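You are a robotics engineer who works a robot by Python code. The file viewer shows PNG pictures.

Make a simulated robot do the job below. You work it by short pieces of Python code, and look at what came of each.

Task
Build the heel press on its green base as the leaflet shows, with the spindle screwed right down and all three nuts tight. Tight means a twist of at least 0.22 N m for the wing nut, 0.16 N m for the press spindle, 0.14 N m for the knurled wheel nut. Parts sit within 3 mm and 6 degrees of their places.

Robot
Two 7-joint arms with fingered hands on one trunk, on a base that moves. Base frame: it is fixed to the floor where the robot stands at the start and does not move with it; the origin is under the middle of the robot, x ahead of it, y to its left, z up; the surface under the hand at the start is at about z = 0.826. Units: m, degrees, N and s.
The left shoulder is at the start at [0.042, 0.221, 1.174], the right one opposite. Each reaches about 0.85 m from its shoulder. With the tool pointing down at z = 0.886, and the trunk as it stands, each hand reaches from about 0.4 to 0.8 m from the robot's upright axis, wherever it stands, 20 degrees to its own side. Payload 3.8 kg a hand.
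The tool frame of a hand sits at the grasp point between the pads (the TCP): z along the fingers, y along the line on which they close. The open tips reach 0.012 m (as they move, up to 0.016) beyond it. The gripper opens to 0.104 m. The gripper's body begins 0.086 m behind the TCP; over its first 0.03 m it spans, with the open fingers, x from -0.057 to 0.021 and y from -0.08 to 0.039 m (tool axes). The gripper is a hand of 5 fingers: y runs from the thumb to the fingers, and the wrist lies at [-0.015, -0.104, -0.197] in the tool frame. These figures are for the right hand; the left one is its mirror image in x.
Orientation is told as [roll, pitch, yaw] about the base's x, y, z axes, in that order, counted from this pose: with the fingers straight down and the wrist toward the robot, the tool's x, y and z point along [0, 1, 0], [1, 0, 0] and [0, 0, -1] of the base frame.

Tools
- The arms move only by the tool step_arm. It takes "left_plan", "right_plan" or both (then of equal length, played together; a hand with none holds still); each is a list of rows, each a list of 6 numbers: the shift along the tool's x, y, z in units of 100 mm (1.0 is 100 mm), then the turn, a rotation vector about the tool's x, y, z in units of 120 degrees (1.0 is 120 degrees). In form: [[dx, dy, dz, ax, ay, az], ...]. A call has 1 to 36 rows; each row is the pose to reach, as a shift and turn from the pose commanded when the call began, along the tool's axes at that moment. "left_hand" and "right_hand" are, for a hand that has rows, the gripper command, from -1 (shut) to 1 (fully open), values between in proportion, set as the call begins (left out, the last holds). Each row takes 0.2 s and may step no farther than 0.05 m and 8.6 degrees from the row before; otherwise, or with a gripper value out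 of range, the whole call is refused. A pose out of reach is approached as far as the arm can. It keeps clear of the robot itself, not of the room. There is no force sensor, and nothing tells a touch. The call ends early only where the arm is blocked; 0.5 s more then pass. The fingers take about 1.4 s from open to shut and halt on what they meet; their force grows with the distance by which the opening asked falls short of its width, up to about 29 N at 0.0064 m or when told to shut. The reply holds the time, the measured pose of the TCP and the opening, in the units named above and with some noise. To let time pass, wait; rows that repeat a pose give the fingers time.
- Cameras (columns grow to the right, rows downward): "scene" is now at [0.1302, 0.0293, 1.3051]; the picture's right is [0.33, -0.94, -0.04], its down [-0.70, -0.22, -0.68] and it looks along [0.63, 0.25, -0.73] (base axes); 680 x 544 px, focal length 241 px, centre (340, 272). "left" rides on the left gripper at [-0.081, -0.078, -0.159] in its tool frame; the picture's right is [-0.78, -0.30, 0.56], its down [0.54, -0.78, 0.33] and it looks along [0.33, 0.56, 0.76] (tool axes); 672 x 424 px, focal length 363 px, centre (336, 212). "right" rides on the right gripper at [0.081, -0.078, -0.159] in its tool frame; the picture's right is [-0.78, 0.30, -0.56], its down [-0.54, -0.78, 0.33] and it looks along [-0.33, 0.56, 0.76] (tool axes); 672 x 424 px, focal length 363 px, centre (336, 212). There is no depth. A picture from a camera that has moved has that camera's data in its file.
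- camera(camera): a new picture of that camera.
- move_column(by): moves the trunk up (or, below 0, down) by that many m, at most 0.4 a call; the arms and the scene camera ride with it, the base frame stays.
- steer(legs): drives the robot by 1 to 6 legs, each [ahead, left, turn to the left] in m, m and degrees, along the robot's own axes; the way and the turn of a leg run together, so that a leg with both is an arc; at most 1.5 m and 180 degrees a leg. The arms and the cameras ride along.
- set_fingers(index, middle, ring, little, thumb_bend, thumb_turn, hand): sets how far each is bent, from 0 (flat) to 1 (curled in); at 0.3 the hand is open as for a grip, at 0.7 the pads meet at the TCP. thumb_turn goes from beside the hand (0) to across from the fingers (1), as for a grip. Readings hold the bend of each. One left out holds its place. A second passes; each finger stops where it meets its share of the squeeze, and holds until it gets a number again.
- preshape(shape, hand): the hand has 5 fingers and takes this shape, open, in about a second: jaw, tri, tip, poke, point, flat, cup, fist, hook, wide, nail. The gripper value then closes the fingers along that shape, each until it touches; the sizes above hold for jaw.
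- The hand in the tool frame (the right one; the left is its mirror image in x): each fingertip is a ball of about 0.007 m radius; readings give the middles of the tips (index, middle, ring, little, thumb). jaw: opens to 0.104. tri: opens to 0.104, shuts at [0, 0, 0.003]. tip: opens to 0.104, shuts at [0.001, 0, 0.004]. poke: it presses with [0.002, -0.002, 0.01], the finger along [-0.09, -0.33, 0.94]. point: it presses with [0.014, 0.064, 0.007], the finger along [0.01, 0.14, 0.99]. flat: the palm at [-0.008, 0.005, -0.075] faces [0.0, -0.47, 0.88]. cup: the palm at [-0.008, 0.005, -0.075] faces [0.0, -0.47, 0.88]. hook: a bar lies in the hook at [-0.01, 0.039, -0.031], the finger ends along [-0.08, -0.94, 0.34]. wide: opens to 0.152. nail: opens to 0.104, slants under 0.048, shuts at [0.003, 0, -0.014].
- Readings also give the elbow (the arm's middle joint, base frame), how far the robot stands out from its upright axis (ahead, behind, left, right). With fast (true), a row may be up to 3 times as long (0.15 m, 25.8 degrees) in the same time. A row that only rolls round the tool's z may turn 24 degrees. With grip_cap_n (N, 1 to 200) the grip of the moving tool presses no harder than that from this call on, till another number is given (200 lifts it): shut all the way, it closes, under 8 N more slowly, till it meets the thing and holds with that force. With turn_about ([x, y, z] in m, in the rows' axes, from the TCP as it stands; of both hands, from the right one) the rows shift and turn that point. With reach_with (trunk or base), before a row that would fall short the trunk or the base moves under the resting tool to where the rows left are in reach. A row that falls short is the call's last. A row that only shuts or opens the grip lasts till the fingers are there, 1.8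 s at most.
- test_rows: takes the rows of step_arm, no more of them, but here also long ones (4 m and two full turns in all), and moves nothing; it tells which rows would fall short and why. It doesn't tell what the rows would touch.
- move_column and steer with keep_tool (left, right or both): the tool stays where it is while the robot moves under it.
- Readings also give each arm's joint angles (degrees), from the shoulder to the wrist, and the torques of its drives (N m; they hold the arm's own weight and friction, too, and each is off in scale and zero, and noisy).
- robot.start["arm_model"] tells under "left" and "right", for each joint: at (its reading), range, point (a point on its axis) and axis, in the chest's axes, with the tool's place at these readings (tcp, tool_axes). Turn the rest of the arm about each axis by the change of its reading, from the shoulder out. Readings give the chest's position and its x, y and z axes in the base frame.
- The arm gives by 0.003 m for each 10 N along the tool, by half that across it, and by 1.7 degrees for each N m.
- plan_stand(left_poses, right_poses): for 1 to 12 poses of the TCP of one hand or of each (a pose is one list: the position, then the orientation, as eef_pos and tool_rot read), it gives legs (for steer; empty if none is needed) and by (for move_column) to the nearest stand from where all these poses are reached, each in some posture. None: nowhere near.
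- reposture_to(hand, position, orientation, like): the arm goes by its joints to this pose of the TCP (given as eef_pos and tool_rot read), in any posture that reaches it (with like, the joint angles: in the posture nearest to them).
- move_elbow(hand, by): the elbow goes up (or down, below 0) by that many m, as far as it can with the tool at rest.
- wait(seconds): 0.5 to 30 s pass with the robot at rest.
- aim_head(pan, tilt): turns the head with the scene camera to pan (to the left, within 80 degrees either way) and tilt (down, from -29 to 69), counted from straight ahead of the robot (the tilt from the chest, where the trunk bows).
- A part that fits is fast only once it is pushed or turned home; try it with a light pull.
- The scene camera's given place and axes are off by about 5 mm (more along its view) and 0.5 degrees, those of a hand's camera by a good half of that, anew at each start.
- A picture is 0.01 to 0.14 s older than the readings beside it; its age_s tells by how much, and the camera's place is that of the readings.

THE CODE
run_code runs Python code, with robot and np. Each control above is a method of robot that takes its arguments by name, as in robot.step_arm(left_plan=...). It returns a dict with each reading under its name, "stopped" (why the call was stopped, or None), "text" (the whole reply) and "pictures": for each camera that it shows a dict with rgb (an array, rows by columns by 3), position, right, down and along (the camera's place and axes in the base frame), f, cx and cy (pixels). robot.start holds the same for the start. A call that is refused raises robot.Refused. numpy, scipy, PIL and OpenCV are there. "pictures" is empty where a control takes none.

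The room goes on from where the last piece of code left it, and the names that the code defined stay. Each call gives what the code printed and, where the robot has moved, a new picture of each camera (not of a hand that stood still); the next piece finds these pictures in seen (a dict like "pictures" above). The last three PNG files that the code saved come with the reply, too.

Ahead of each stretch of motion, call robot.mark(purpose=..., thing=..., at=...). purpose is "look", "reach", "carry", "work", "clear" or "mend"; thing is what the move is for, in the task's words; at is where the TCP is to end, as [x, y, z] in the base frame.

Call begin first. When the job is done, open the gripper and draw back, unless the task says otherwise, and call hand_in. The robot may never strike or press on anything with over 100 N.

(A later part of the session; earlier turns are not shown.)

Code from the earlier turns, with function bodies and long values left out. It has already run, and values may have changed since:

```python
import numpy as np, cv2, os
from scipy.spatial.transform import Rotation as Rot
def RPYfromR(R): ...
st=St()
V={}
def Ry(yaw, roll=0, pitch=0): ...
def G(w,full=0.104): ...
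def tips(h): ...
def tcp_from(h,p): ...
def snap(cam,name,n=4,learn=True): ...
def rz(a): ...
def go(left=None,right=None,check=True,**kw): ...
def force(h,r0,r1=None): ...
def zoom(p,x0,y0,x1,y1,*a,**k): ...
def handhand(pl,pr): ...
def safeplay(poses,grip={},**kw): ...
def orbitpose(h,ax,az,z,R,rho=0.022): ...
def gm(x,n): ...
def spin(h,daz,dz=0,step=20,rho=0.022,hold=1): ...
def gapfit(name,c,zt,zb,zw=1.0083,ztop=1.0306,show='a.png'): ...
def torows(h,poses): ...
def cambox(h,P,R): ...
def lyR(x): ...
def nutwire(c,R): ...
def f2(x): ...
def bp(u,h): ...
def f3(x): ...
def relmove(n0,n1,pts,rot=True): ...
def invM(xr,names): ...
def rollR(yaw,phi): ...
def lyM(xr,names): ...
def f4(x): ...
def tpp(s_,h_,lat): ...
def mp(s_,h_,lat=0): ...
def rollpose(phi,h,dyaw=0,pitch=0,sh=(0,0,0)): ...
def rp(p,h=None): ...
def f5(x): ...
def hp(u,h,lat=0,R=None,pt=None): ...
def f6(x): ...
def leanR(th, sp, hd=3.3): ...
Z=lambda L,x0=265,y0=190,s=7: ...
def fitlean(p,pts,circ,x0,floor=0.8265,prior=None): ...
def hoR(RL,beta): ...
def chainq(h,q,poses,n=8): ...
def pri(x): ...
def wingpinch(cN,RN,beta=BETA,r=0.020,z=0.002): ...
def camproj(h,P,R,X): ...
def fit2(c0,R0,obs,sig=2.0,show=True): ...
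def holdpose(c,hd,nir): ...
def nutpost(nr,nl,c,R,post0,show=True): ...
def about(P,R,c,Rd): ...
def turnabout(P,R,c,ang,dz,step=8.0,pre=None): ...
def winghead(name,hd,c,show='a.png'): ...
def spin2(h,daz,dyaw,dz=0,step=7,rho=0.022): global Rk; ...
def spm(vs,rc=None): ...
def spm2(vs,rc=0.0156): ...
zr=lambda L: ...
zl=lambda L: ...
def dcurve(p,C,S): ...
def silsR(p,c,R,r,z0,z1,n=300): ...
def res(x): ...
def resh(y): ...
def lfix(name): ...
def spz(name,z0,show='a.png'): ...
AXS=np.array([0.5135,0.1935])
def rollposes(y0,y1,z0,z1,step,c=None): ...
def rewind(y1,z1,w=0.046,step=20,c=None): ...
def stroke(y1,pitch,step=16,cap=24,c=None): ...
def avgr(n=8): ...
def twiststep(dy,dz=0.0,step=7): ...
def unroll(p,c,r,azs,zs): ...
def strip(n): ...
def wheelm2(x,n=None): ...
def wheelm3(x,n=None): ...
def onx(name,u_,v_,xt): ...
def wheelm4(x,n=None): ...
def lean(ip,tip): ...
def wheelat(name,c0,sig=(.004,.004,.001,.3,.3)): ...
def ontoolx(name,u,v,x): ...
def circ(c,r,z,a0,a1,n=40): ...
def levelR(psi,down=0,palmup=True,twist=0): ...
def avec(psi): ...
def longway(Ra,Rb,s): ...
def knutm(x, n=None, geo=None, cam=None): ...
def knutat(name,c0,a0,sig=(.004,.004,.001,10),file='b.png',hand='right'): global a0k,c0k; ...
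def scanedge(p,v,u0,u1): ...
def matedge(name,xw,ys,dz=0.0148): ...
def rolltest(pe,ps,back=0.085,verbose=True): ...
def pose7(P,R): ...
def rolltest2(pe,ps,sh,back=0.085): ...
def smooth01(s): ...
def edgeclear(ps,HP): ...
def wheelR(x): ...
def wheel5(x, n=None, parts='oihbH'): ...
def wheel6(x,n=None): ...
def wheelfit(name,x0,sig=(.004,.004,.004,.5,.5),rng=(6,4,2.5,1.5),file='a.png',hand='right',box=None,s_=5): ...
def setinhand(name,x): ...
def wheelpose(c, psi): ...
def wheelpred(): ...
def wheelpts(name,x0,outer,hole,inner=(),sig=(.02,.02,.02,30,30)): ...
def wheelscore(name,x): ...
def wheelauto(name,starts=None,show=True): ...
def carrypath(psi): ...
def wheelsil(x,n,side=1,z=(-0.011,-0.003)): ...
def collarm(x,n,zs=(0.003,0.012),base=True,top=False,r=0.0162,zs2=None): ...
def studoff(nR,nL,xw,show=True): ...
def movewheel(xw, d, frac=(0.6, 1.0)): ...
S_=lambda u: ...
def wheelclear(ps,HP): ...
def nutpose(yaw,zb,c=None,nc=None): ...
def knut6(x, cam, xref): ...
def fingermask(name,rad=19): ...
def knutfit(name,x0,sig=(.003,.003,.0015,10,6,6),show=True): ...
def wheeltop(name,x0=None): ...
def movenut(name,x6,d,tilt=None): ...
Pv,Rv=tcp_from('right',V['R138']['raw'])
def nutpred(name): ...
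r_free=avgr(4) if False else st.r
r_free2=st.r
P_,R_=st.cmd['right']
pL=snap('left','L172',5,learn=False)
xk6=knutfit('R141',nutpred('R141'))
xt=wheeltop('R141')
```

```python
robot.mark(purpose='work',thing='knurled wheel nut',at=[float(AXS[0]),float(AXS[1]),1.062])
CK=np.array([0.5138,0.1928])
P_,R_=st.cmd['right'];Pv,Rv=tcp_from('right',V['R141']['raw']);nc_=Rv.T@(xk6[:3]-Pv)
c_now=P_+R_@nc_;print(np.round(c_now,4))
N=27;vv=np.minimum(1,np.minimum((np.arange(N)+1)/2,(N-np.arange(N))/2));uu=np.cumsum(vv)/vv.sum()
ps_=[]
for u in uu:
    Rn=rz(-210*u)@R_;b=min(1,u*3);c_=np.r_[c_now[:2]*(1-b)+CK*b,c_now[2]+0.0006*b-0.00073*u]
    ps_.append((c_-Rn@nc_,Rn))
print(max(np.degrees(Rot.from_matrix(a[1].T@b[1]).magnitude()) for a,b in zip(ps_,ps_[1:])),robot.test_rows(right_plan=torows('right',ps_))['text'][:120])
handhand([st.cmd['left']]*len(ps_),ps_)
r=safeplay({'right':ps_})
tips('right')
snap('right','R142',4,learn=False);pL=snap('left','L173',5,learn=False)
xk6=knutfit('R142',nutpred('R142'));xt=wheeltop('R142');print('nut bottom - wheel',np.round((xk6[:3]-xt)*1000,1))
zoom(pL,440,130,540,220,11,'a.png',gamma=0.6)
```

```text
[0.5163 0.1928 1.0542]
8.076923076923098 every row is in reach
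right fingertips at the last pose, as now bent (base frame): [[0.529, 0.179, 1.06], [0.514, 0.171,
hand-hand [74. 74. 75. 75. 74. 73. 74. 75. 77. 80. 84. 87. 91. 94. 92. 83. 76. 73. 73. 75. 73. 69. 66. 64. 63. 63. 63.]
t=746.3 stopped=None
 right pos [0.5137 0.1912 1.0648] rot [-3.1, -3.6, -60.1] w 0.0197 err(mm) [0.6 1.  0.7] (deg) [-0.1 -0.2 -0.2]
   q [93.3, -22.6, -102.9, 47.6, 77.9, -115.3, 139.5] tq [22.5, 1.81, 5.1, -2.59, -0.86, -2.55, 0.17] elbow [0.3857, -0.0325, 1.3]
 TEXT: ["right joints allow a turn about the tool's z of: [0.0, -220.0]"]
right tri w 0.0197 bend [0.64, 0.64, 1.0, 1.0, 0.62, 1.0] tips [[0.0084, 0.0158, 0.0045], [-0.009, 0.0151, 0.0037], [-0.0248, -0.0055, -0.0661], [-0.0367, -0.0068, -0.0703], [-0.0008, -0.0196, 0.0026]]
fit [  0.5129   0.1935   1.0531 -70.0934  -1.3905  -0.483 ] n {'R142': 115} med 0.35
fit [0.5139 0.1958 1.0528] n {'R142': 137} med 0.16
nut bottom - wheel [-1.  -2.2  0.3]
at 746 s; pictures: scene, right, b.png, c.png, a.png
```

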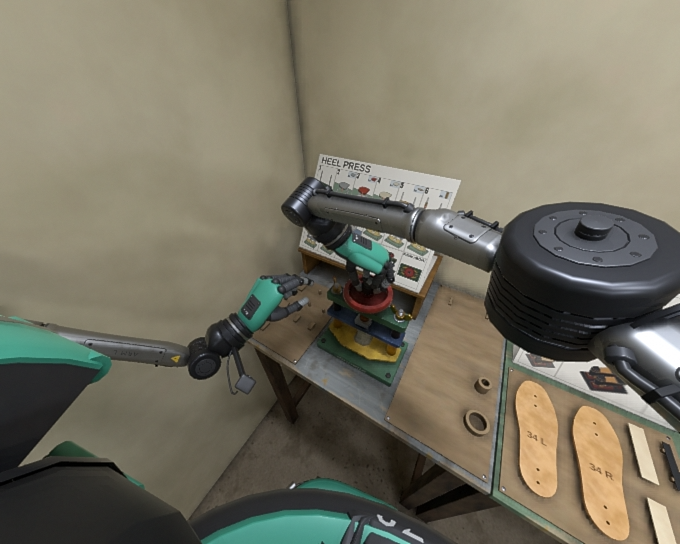

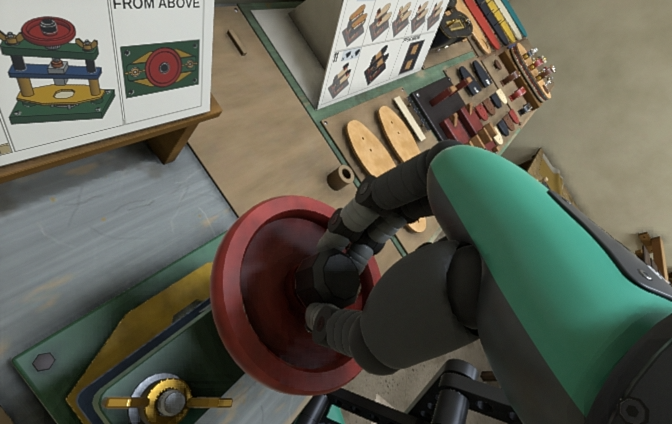

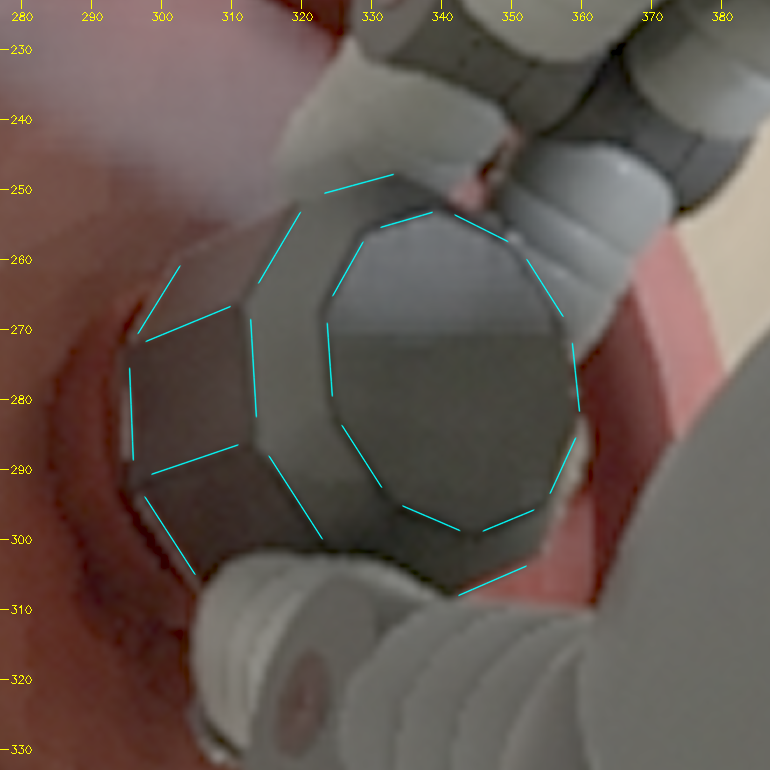

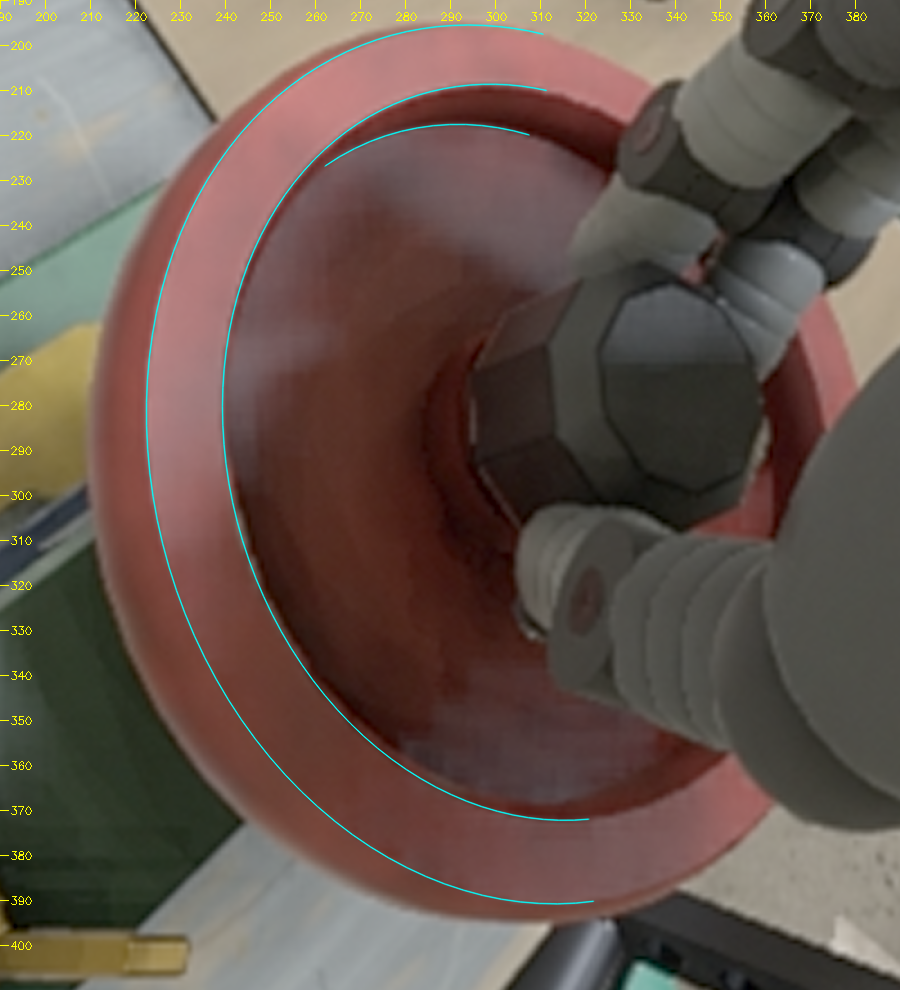

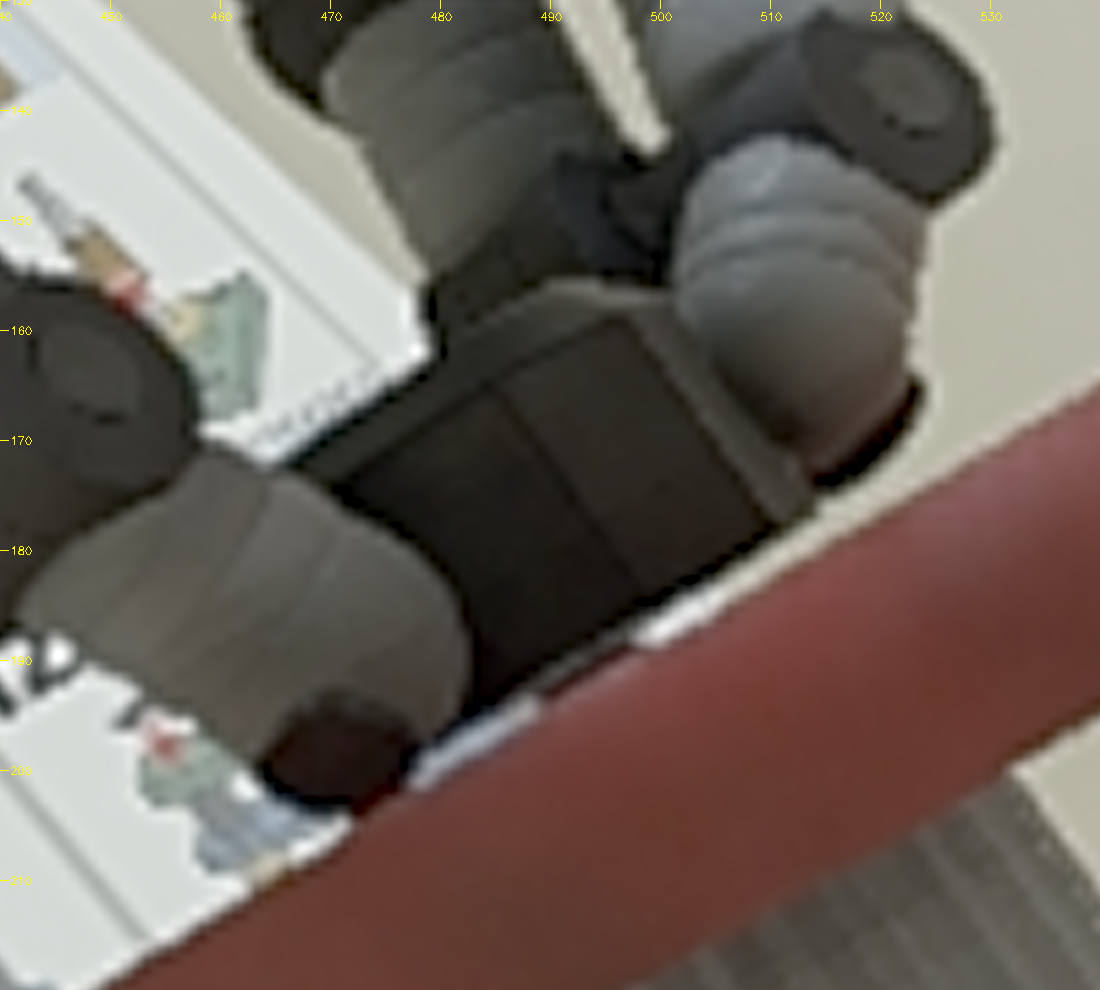

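```python
def rp_(y0,y1,z0,z1,step): return rollposes(y0,y1,z0,z1,step,c=CK)
ZT=1.0655
Pc0,Rc0=st.cmd['right']
ps_=[(Pc0+[0,0,0.0005],Rc0)]*2+[(np.r_[CK,ZT],Ry(-55))]+list(rp_(-55,160,ZT,ZT,20))
print(len(ps_),[np.round(RPYfromR(R)[2]) for P,R in ps_],np.round(ps_[-1][0],4))
r=safeplay({'right':ps_},{'right':G(0.044)},quiet=True)
def nutgap(name,show='a.png'):
    p=snap('left',name,4,learn=False);g=p['rgb'].astype(float)
    zoom(p,440,130,540,220,11,show,gamma=0.6);return p
nutgap('L174')
snap('right','R143',3,learn=False);Pv,Rv=tcp_from('right',V['R143']['raw'])
xk6=knutfit('R143',np.r_[CK,1.0553,-70,0,0],sig=(.003,.003,.001,10,1,1));xt=wheeltop('R143');print('nut bottom - wheel',np.round((xk6[:3]-xt)*1000,1),'in tool',np.round(Rv.T@(xk6[:3]-Pv),4))
```

```text
15 [np.float64(-60.0), np.float64(-60.0), np.float64(-55.0), np.float64(-45.0), np.float64(-26.0), np.float64(-6.0), np.float64(13.0), np.float64(33.0), np.float64(53.0), np.float64(72.0), np.float64(92.0), np.float64(111.0), np.float64(131.0), np.float64(150.0), np.float64(160.0)] [0.5138 0.1928 1.0655]
fit [  0.5151   0.1913   1.0576 -69.7505   0.3392   0.594 ] n {'R143': 143} med 0.34
fit [0.5158 0.1917 1.0541] n {'R143': 152} med 0.12
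nut bottom - wheel [-0.7 -0.4  3.5] in tool [-0.0007 -0.0022  0.0099]
at 751 s; pictures: scene, right, a.png, b.png, c.png
```

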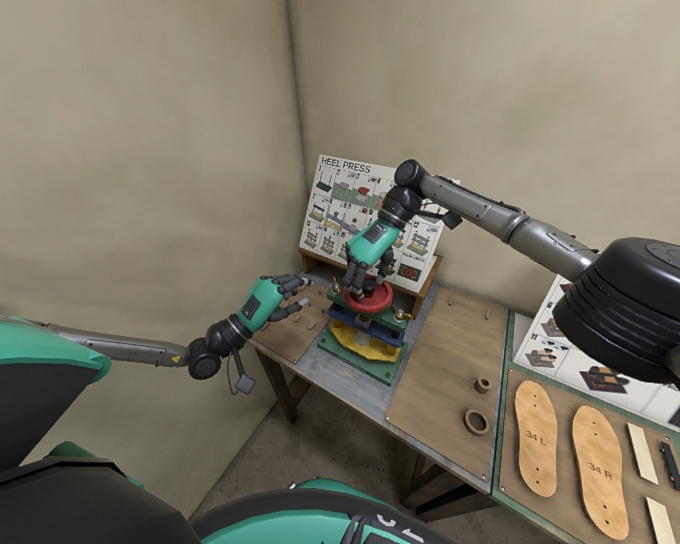

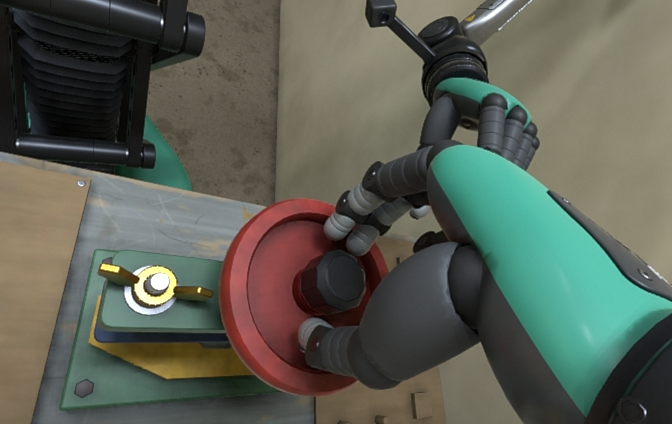

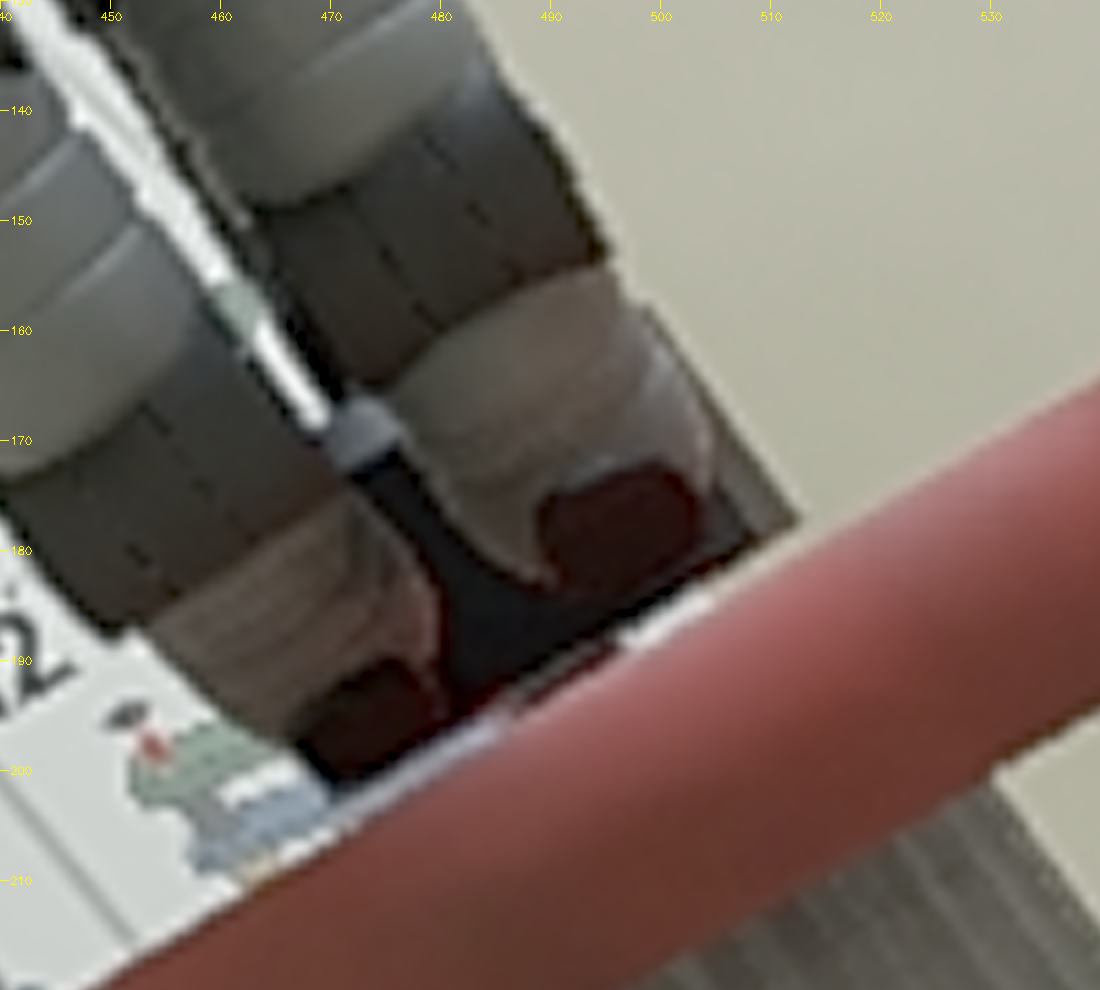

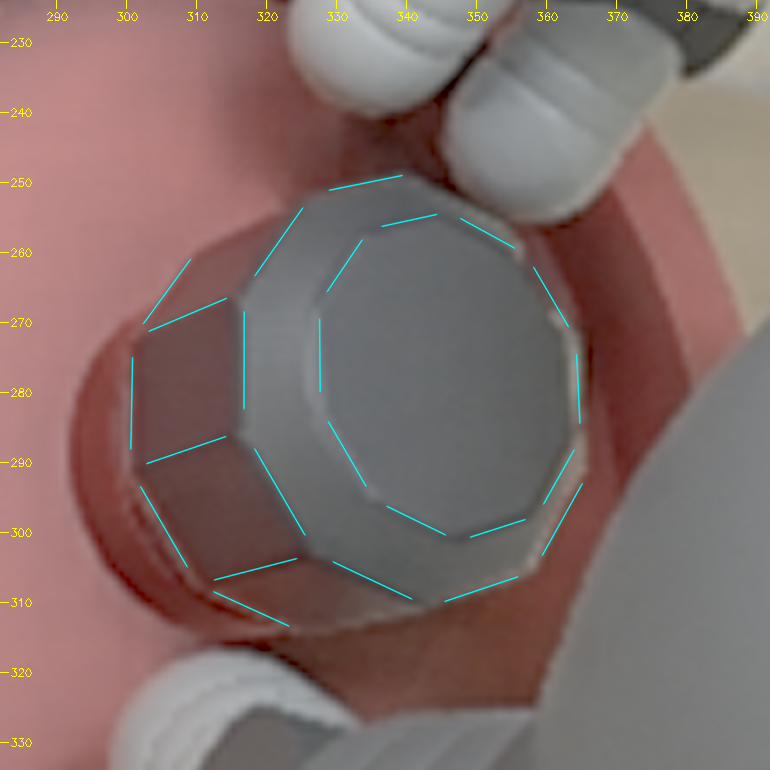

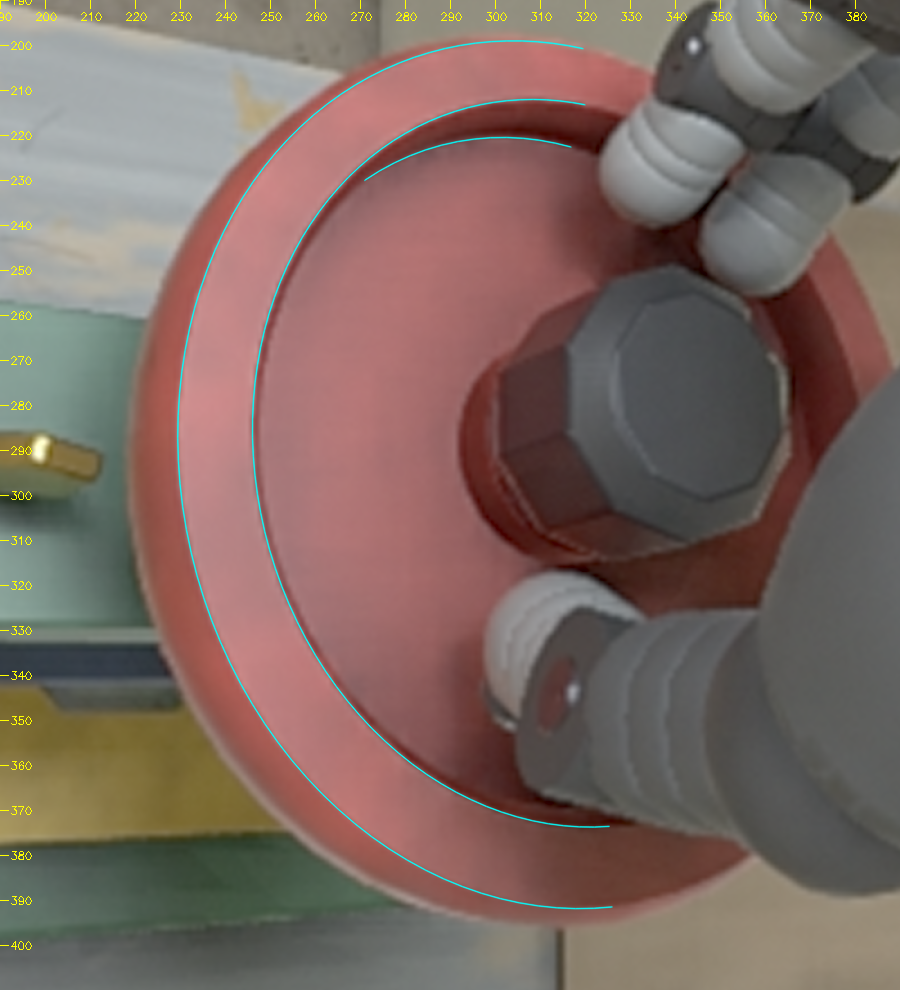

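```python
st.turn=210
def kstroke(y1,cap=20,step=16,pitch=0.00125):
    P,R=st.cmd['right'];y0=RPYfromR(R)[2];z0=P[2];z1=z0-pitch*(y0-y1)/360
    ps=[(P,R)]*3+list(rp_(y0,y1,z0,z1,step))
    safeplay({'right':ps},{'right':-1},quiet=True,grip_cap_n=cap);st.turn+=y0-y1
    print('turned',st.turn,'meas',st.r['right_eef_pos'],st.r['right_tool_rot'],'tq',st.r['right_joint torques'],'tips',np.round(np.array(st.r['right_fingertips'])[[0,1,4]]*1000,1).tolist())
def krewind(y1,w=0.044):
    P,R=st.cmd['right'];y0=RPYfromR(R)[2]
    ps=[(P,R)]*2+list(rp_(y0,y1,P[2],P[2],20))
    safeplay({'right':ps},{'right':G(w)},quiet=True)
def kmeas(nR,nL,head,z,file='a.png'):
    snap('right',nR,3,learn=False);Pv,Rv=tcp_from('right',V[nR]['raw']);xt=wheeltop(nR)
    x=knutfit(nR,np.r_[xt[:2]+[-0.0004,-0.0002],xt[2]+z,head,0,0],sig=(.0004,.0004,.003,10,.3,.3))
    print('nut bottom - wheel',np.round((x[:3]-xt)*1000,1),'in tool',np.round(Rv.T@(x[:3]-Pv),4),'heading',round(x[3],1),'expected',head)
    nutgap(nL,file);return x
kstroke(-56);krewind(160)
x_=kmeas('R144','L175',-69.8,0.0017,'d.png')
kstroke(-56);krewind(160)
x_=kmeas('R145','L176',x_[3],0.001)
```

```text
turned 426.0 meas [0.516, 0.1951, 1.0632] [0.4, -0.1, -56.0] tq [23.51, 1.6, 7.43, -0.63, -0.48, -2.45, 0.19] tips [[9.6, 14.4, 3.2], [-8.0, 16.9, 4.0], [0.2, -18.9, 3.1]]
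fit [0.5153 0.1929 1.052 ] n {'R144': 151} med 0.12
fit [  0.5148   0.1924   1.0551 -65.3174   0.2963   0.1766] n {'R144': 143} med 0.39
nut bottom - wheel [-0.5 -0.5  3. ] in tool [-0.0007 -0.0022  0.01  ] heading -65.3 expected -69.8
turned 642.0 meas [0.5164, 0.1955, 1.0631] [0.7, -0.4, -56.0] tq [21.89, 0.3, 6.88, 0.07, 0.79, -2.95, 0.03] tips [[9.6, 15.0, 3.1], [-8.8, 17.5, 3.9], [-0.9, -19.8, 2.7]]
fit [0.5147 0.1919 1.0532] n {'R145': 152} med 0.13
fit [  0.5141   0.1917   1.0549 -68.8711   0.2387   0.3333] n {'R145': 150} med 0.31
nut bottom - wheel [-0.6 -0.2  1.7] in tool [-0.0012 -0.001   0.0109] heading -68.9 expected -65.31739398163552
at 769 s; pictures: scene, c.png, b.png, a.png
```

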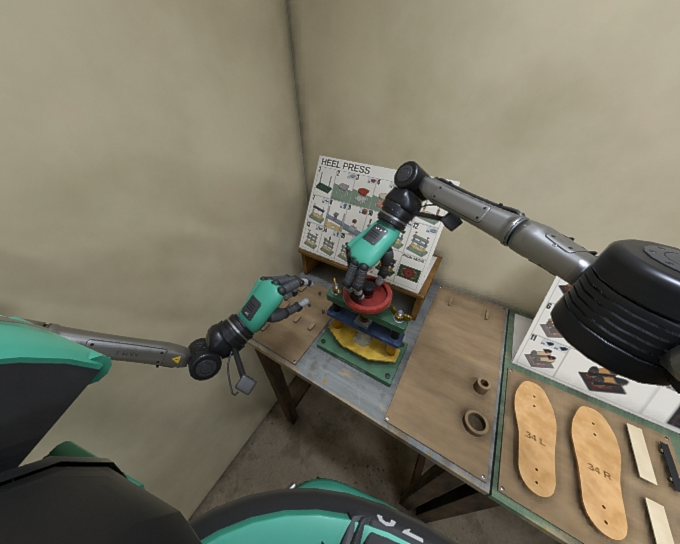

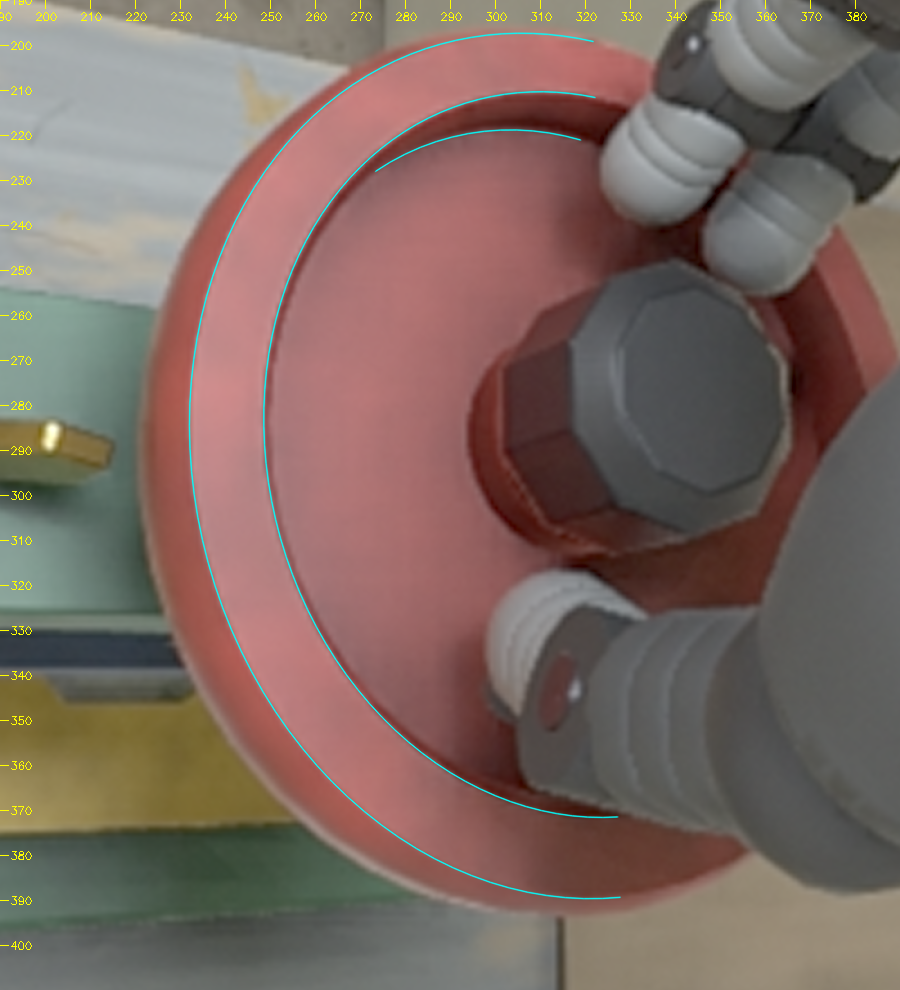

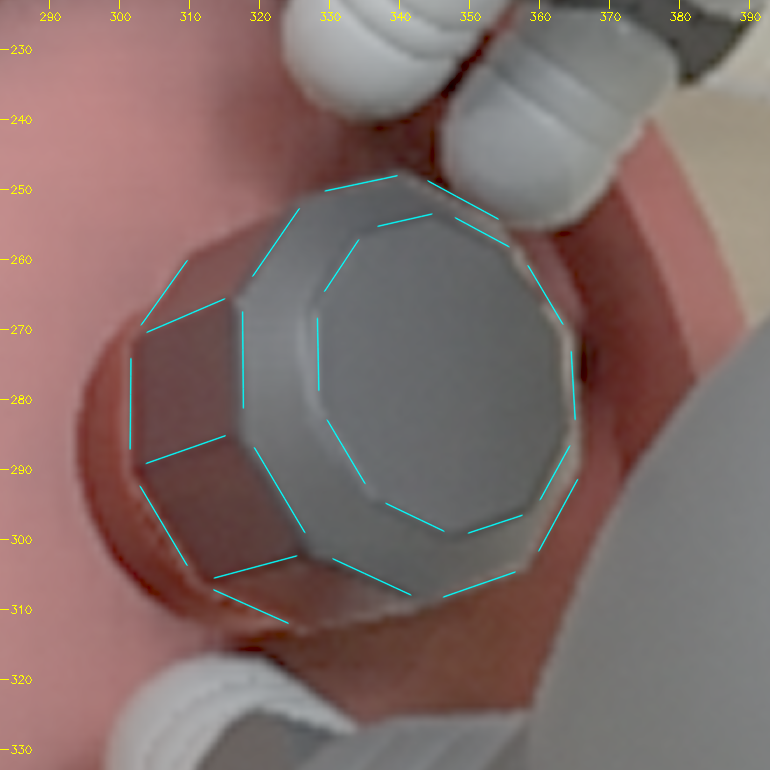

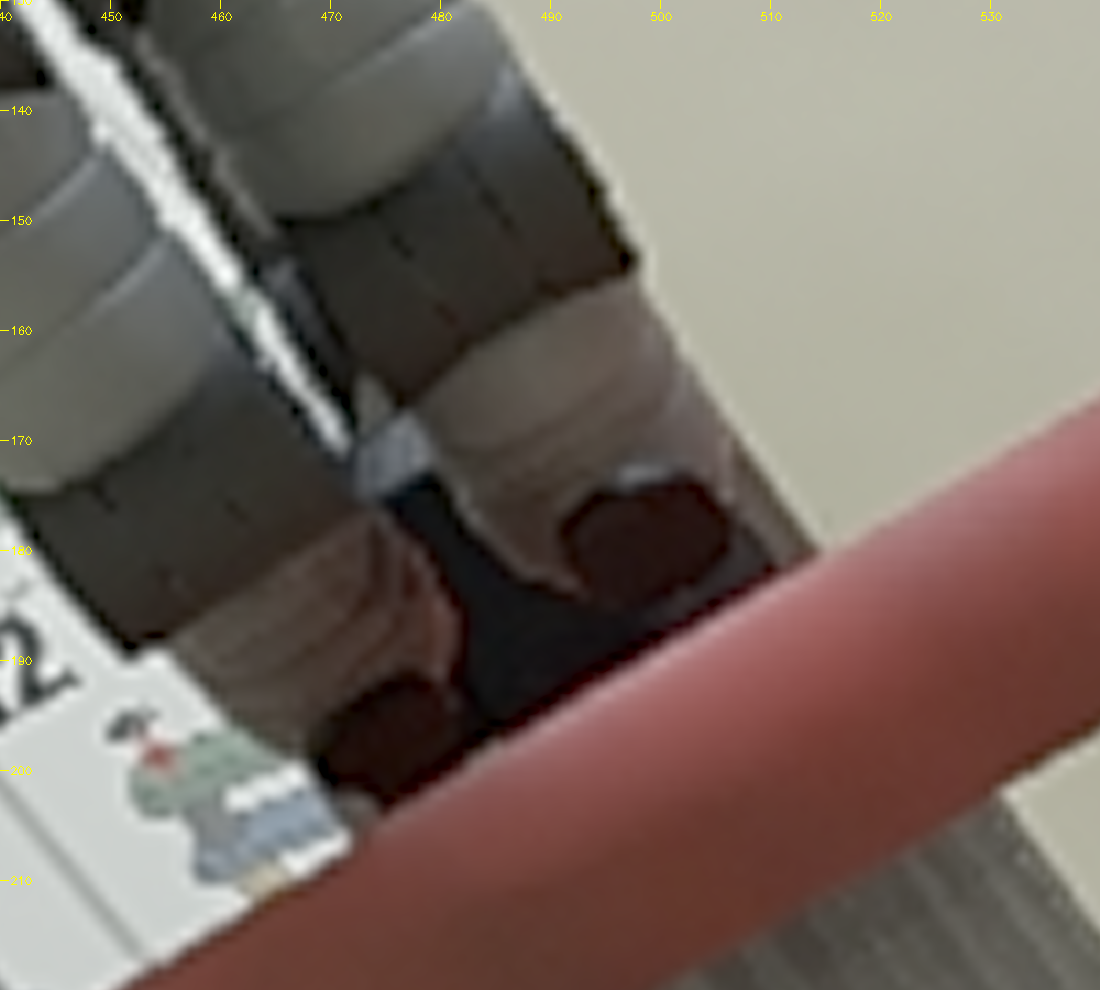

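```python
print(robot.test_rows(right_plan=torows('right',[(np.r_[CK,1.064],Ry(y)) for y in (163,166,170)]))['text'][:200])
print(st.r['right_joint angles'])
kstroke(-48);krewind(160)
x_=kmeas('R146','L177',-68.9+8,0.001,'d.png')
kstroke(-48);krewind(160)
x_=kmeas('R147','L178',x_[3]+8,0.0003)
```

```text
every row is in reach
right fingertips at the last pose, as now bent (base frame): [[0.483, 0.189, 1.06], [0.486, 0.206, 1.06], [0.524, 0.216, 1.119], [0.528, 0.226, 1.125], [0.543, 0.187, 1.061]]
[84.9, -5.3, -85.0, 41.3, 118.6, -94.5, -97.9]
turned 850.0 meas [0.5161, 0.1944, 1.0618] [0.3, -0.1, -47.9] tq [21.73, 0.77, 8.15, -0.08, 0.15, -2.61, 0.08] tips [[8.6, 13.8, 3.1], [-7.3, 16.7, 3.6], [-0.1, -18.9, 2.4]]
fit [0.516  0.1914 1.054 ] n {'R146': 152} med 0.13
fit [  0.5155   0.1911   1.0557 -50.9566   0.4559   0.3863] n {'R146': 144} med 0.27
nut bottom - wheel [-0.5 -0.4  1.6] in tool [-0.0014 -0.0017  0.009 ] heading -51.0 expected -60.900000000000006
turned 1058.0 meas [0.5174, 0.1962, 1.0608] [0.1, 0.1, -48.2] tq [20.28, 1.13, 7.82, 1.28, 0.94, -3.06, 0.04] tips [[9.1, 13.9, 2.4], [-9.5, 18.3, 4.0], [1.2, -18.4, 1.7]]
fit [0.5147 0.1923 1.0526] n {'R147': 152} med 0.13
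fit [  0.5141   0.1922   1.053  -53.9658   0.5551   0.3906] n {'R147': 143} med 0.37
nut bottom - wheel [-0.6 -0.1  0.4] in tool [-0.0019 -0.0011  0.0098] heading -54.0 expected -42.95657690734608
at 787 s; pictures: scene, c.png, b.png, a.png
```

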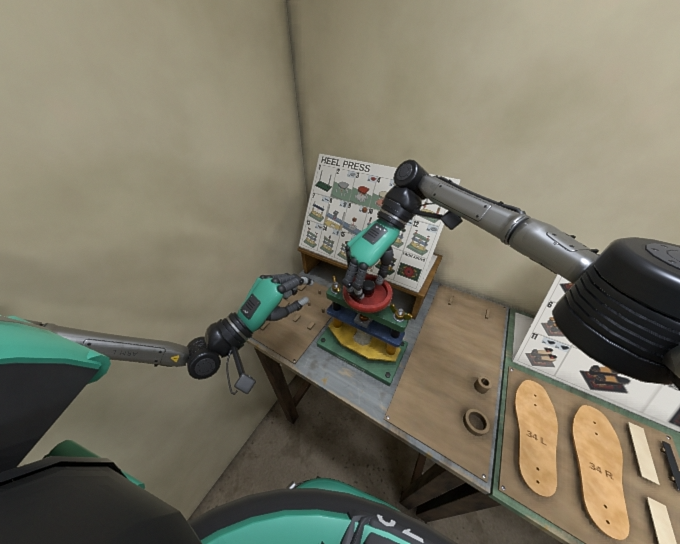

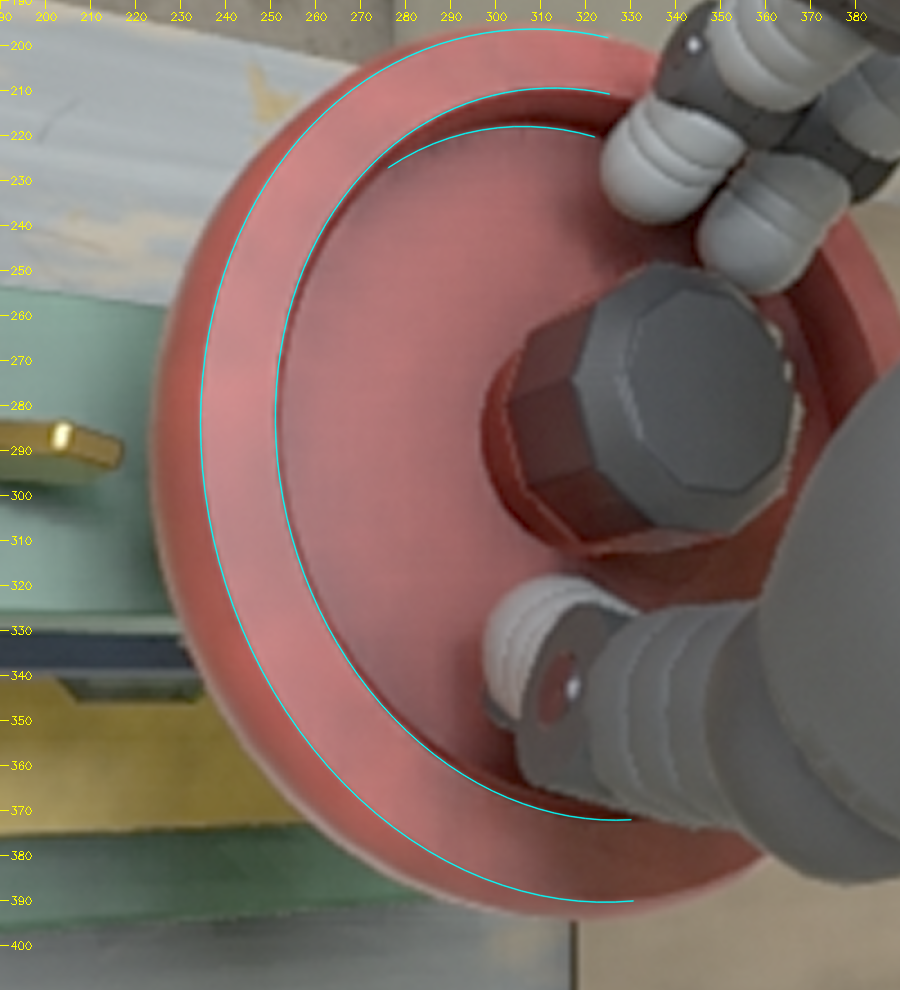

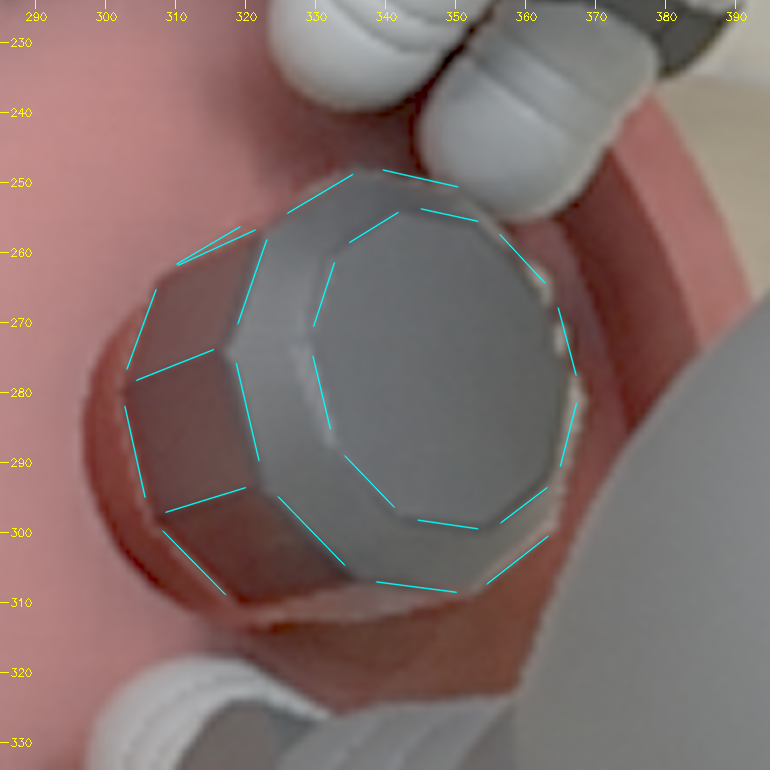

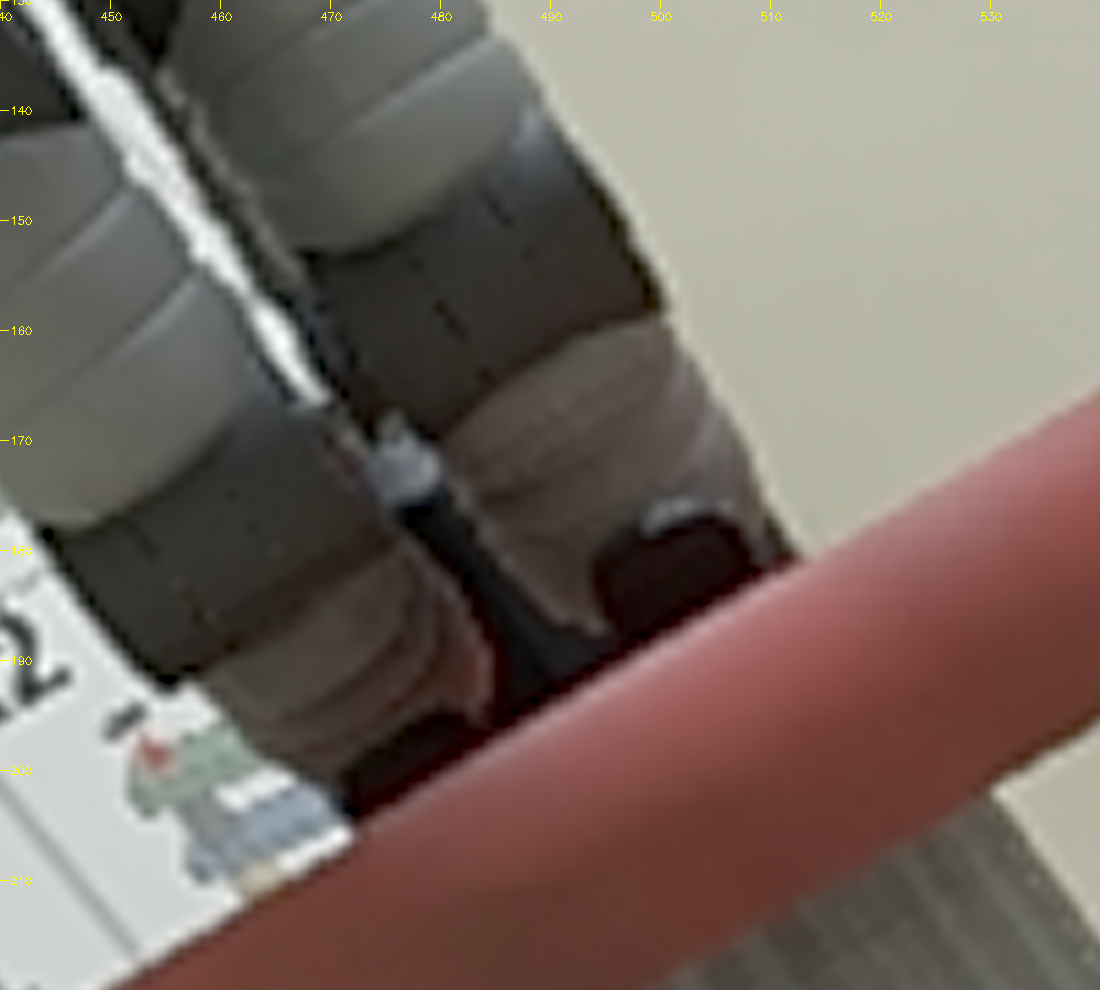

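```python
kstroke(-20);krewind(160)
x_=kmeas('R148','L179',x_[3],-0.0003)
```

```text
turned 1238.0 meas [0.5138, 0.1969, 1.0598] [0.4, -0.1, -19.6] tq [24.05, 2.13, 9.01, -1.13, -0.51, -2.78, 0.01] tips [[9.9, 15.6, 2.7], [-9.1, 17.3, 3.0], [0.8, -18.8, 1.9]]
fit [0.5152 0.1914 1.0532] n {'R148': 151} med 0.13
fit [  0.5148   0.1909   1.0538 -46.8862   0.4947   0.3807] n {'R148': 142} med 0.35
nut bottom - wheel [-0.4 -0.5  0.5] in tool [ 0.     -0.0026  0.0099] heading -46.9 expected -53.96584875598011
at 796 s; pictures: scene, c.png, b.png, a.png
```

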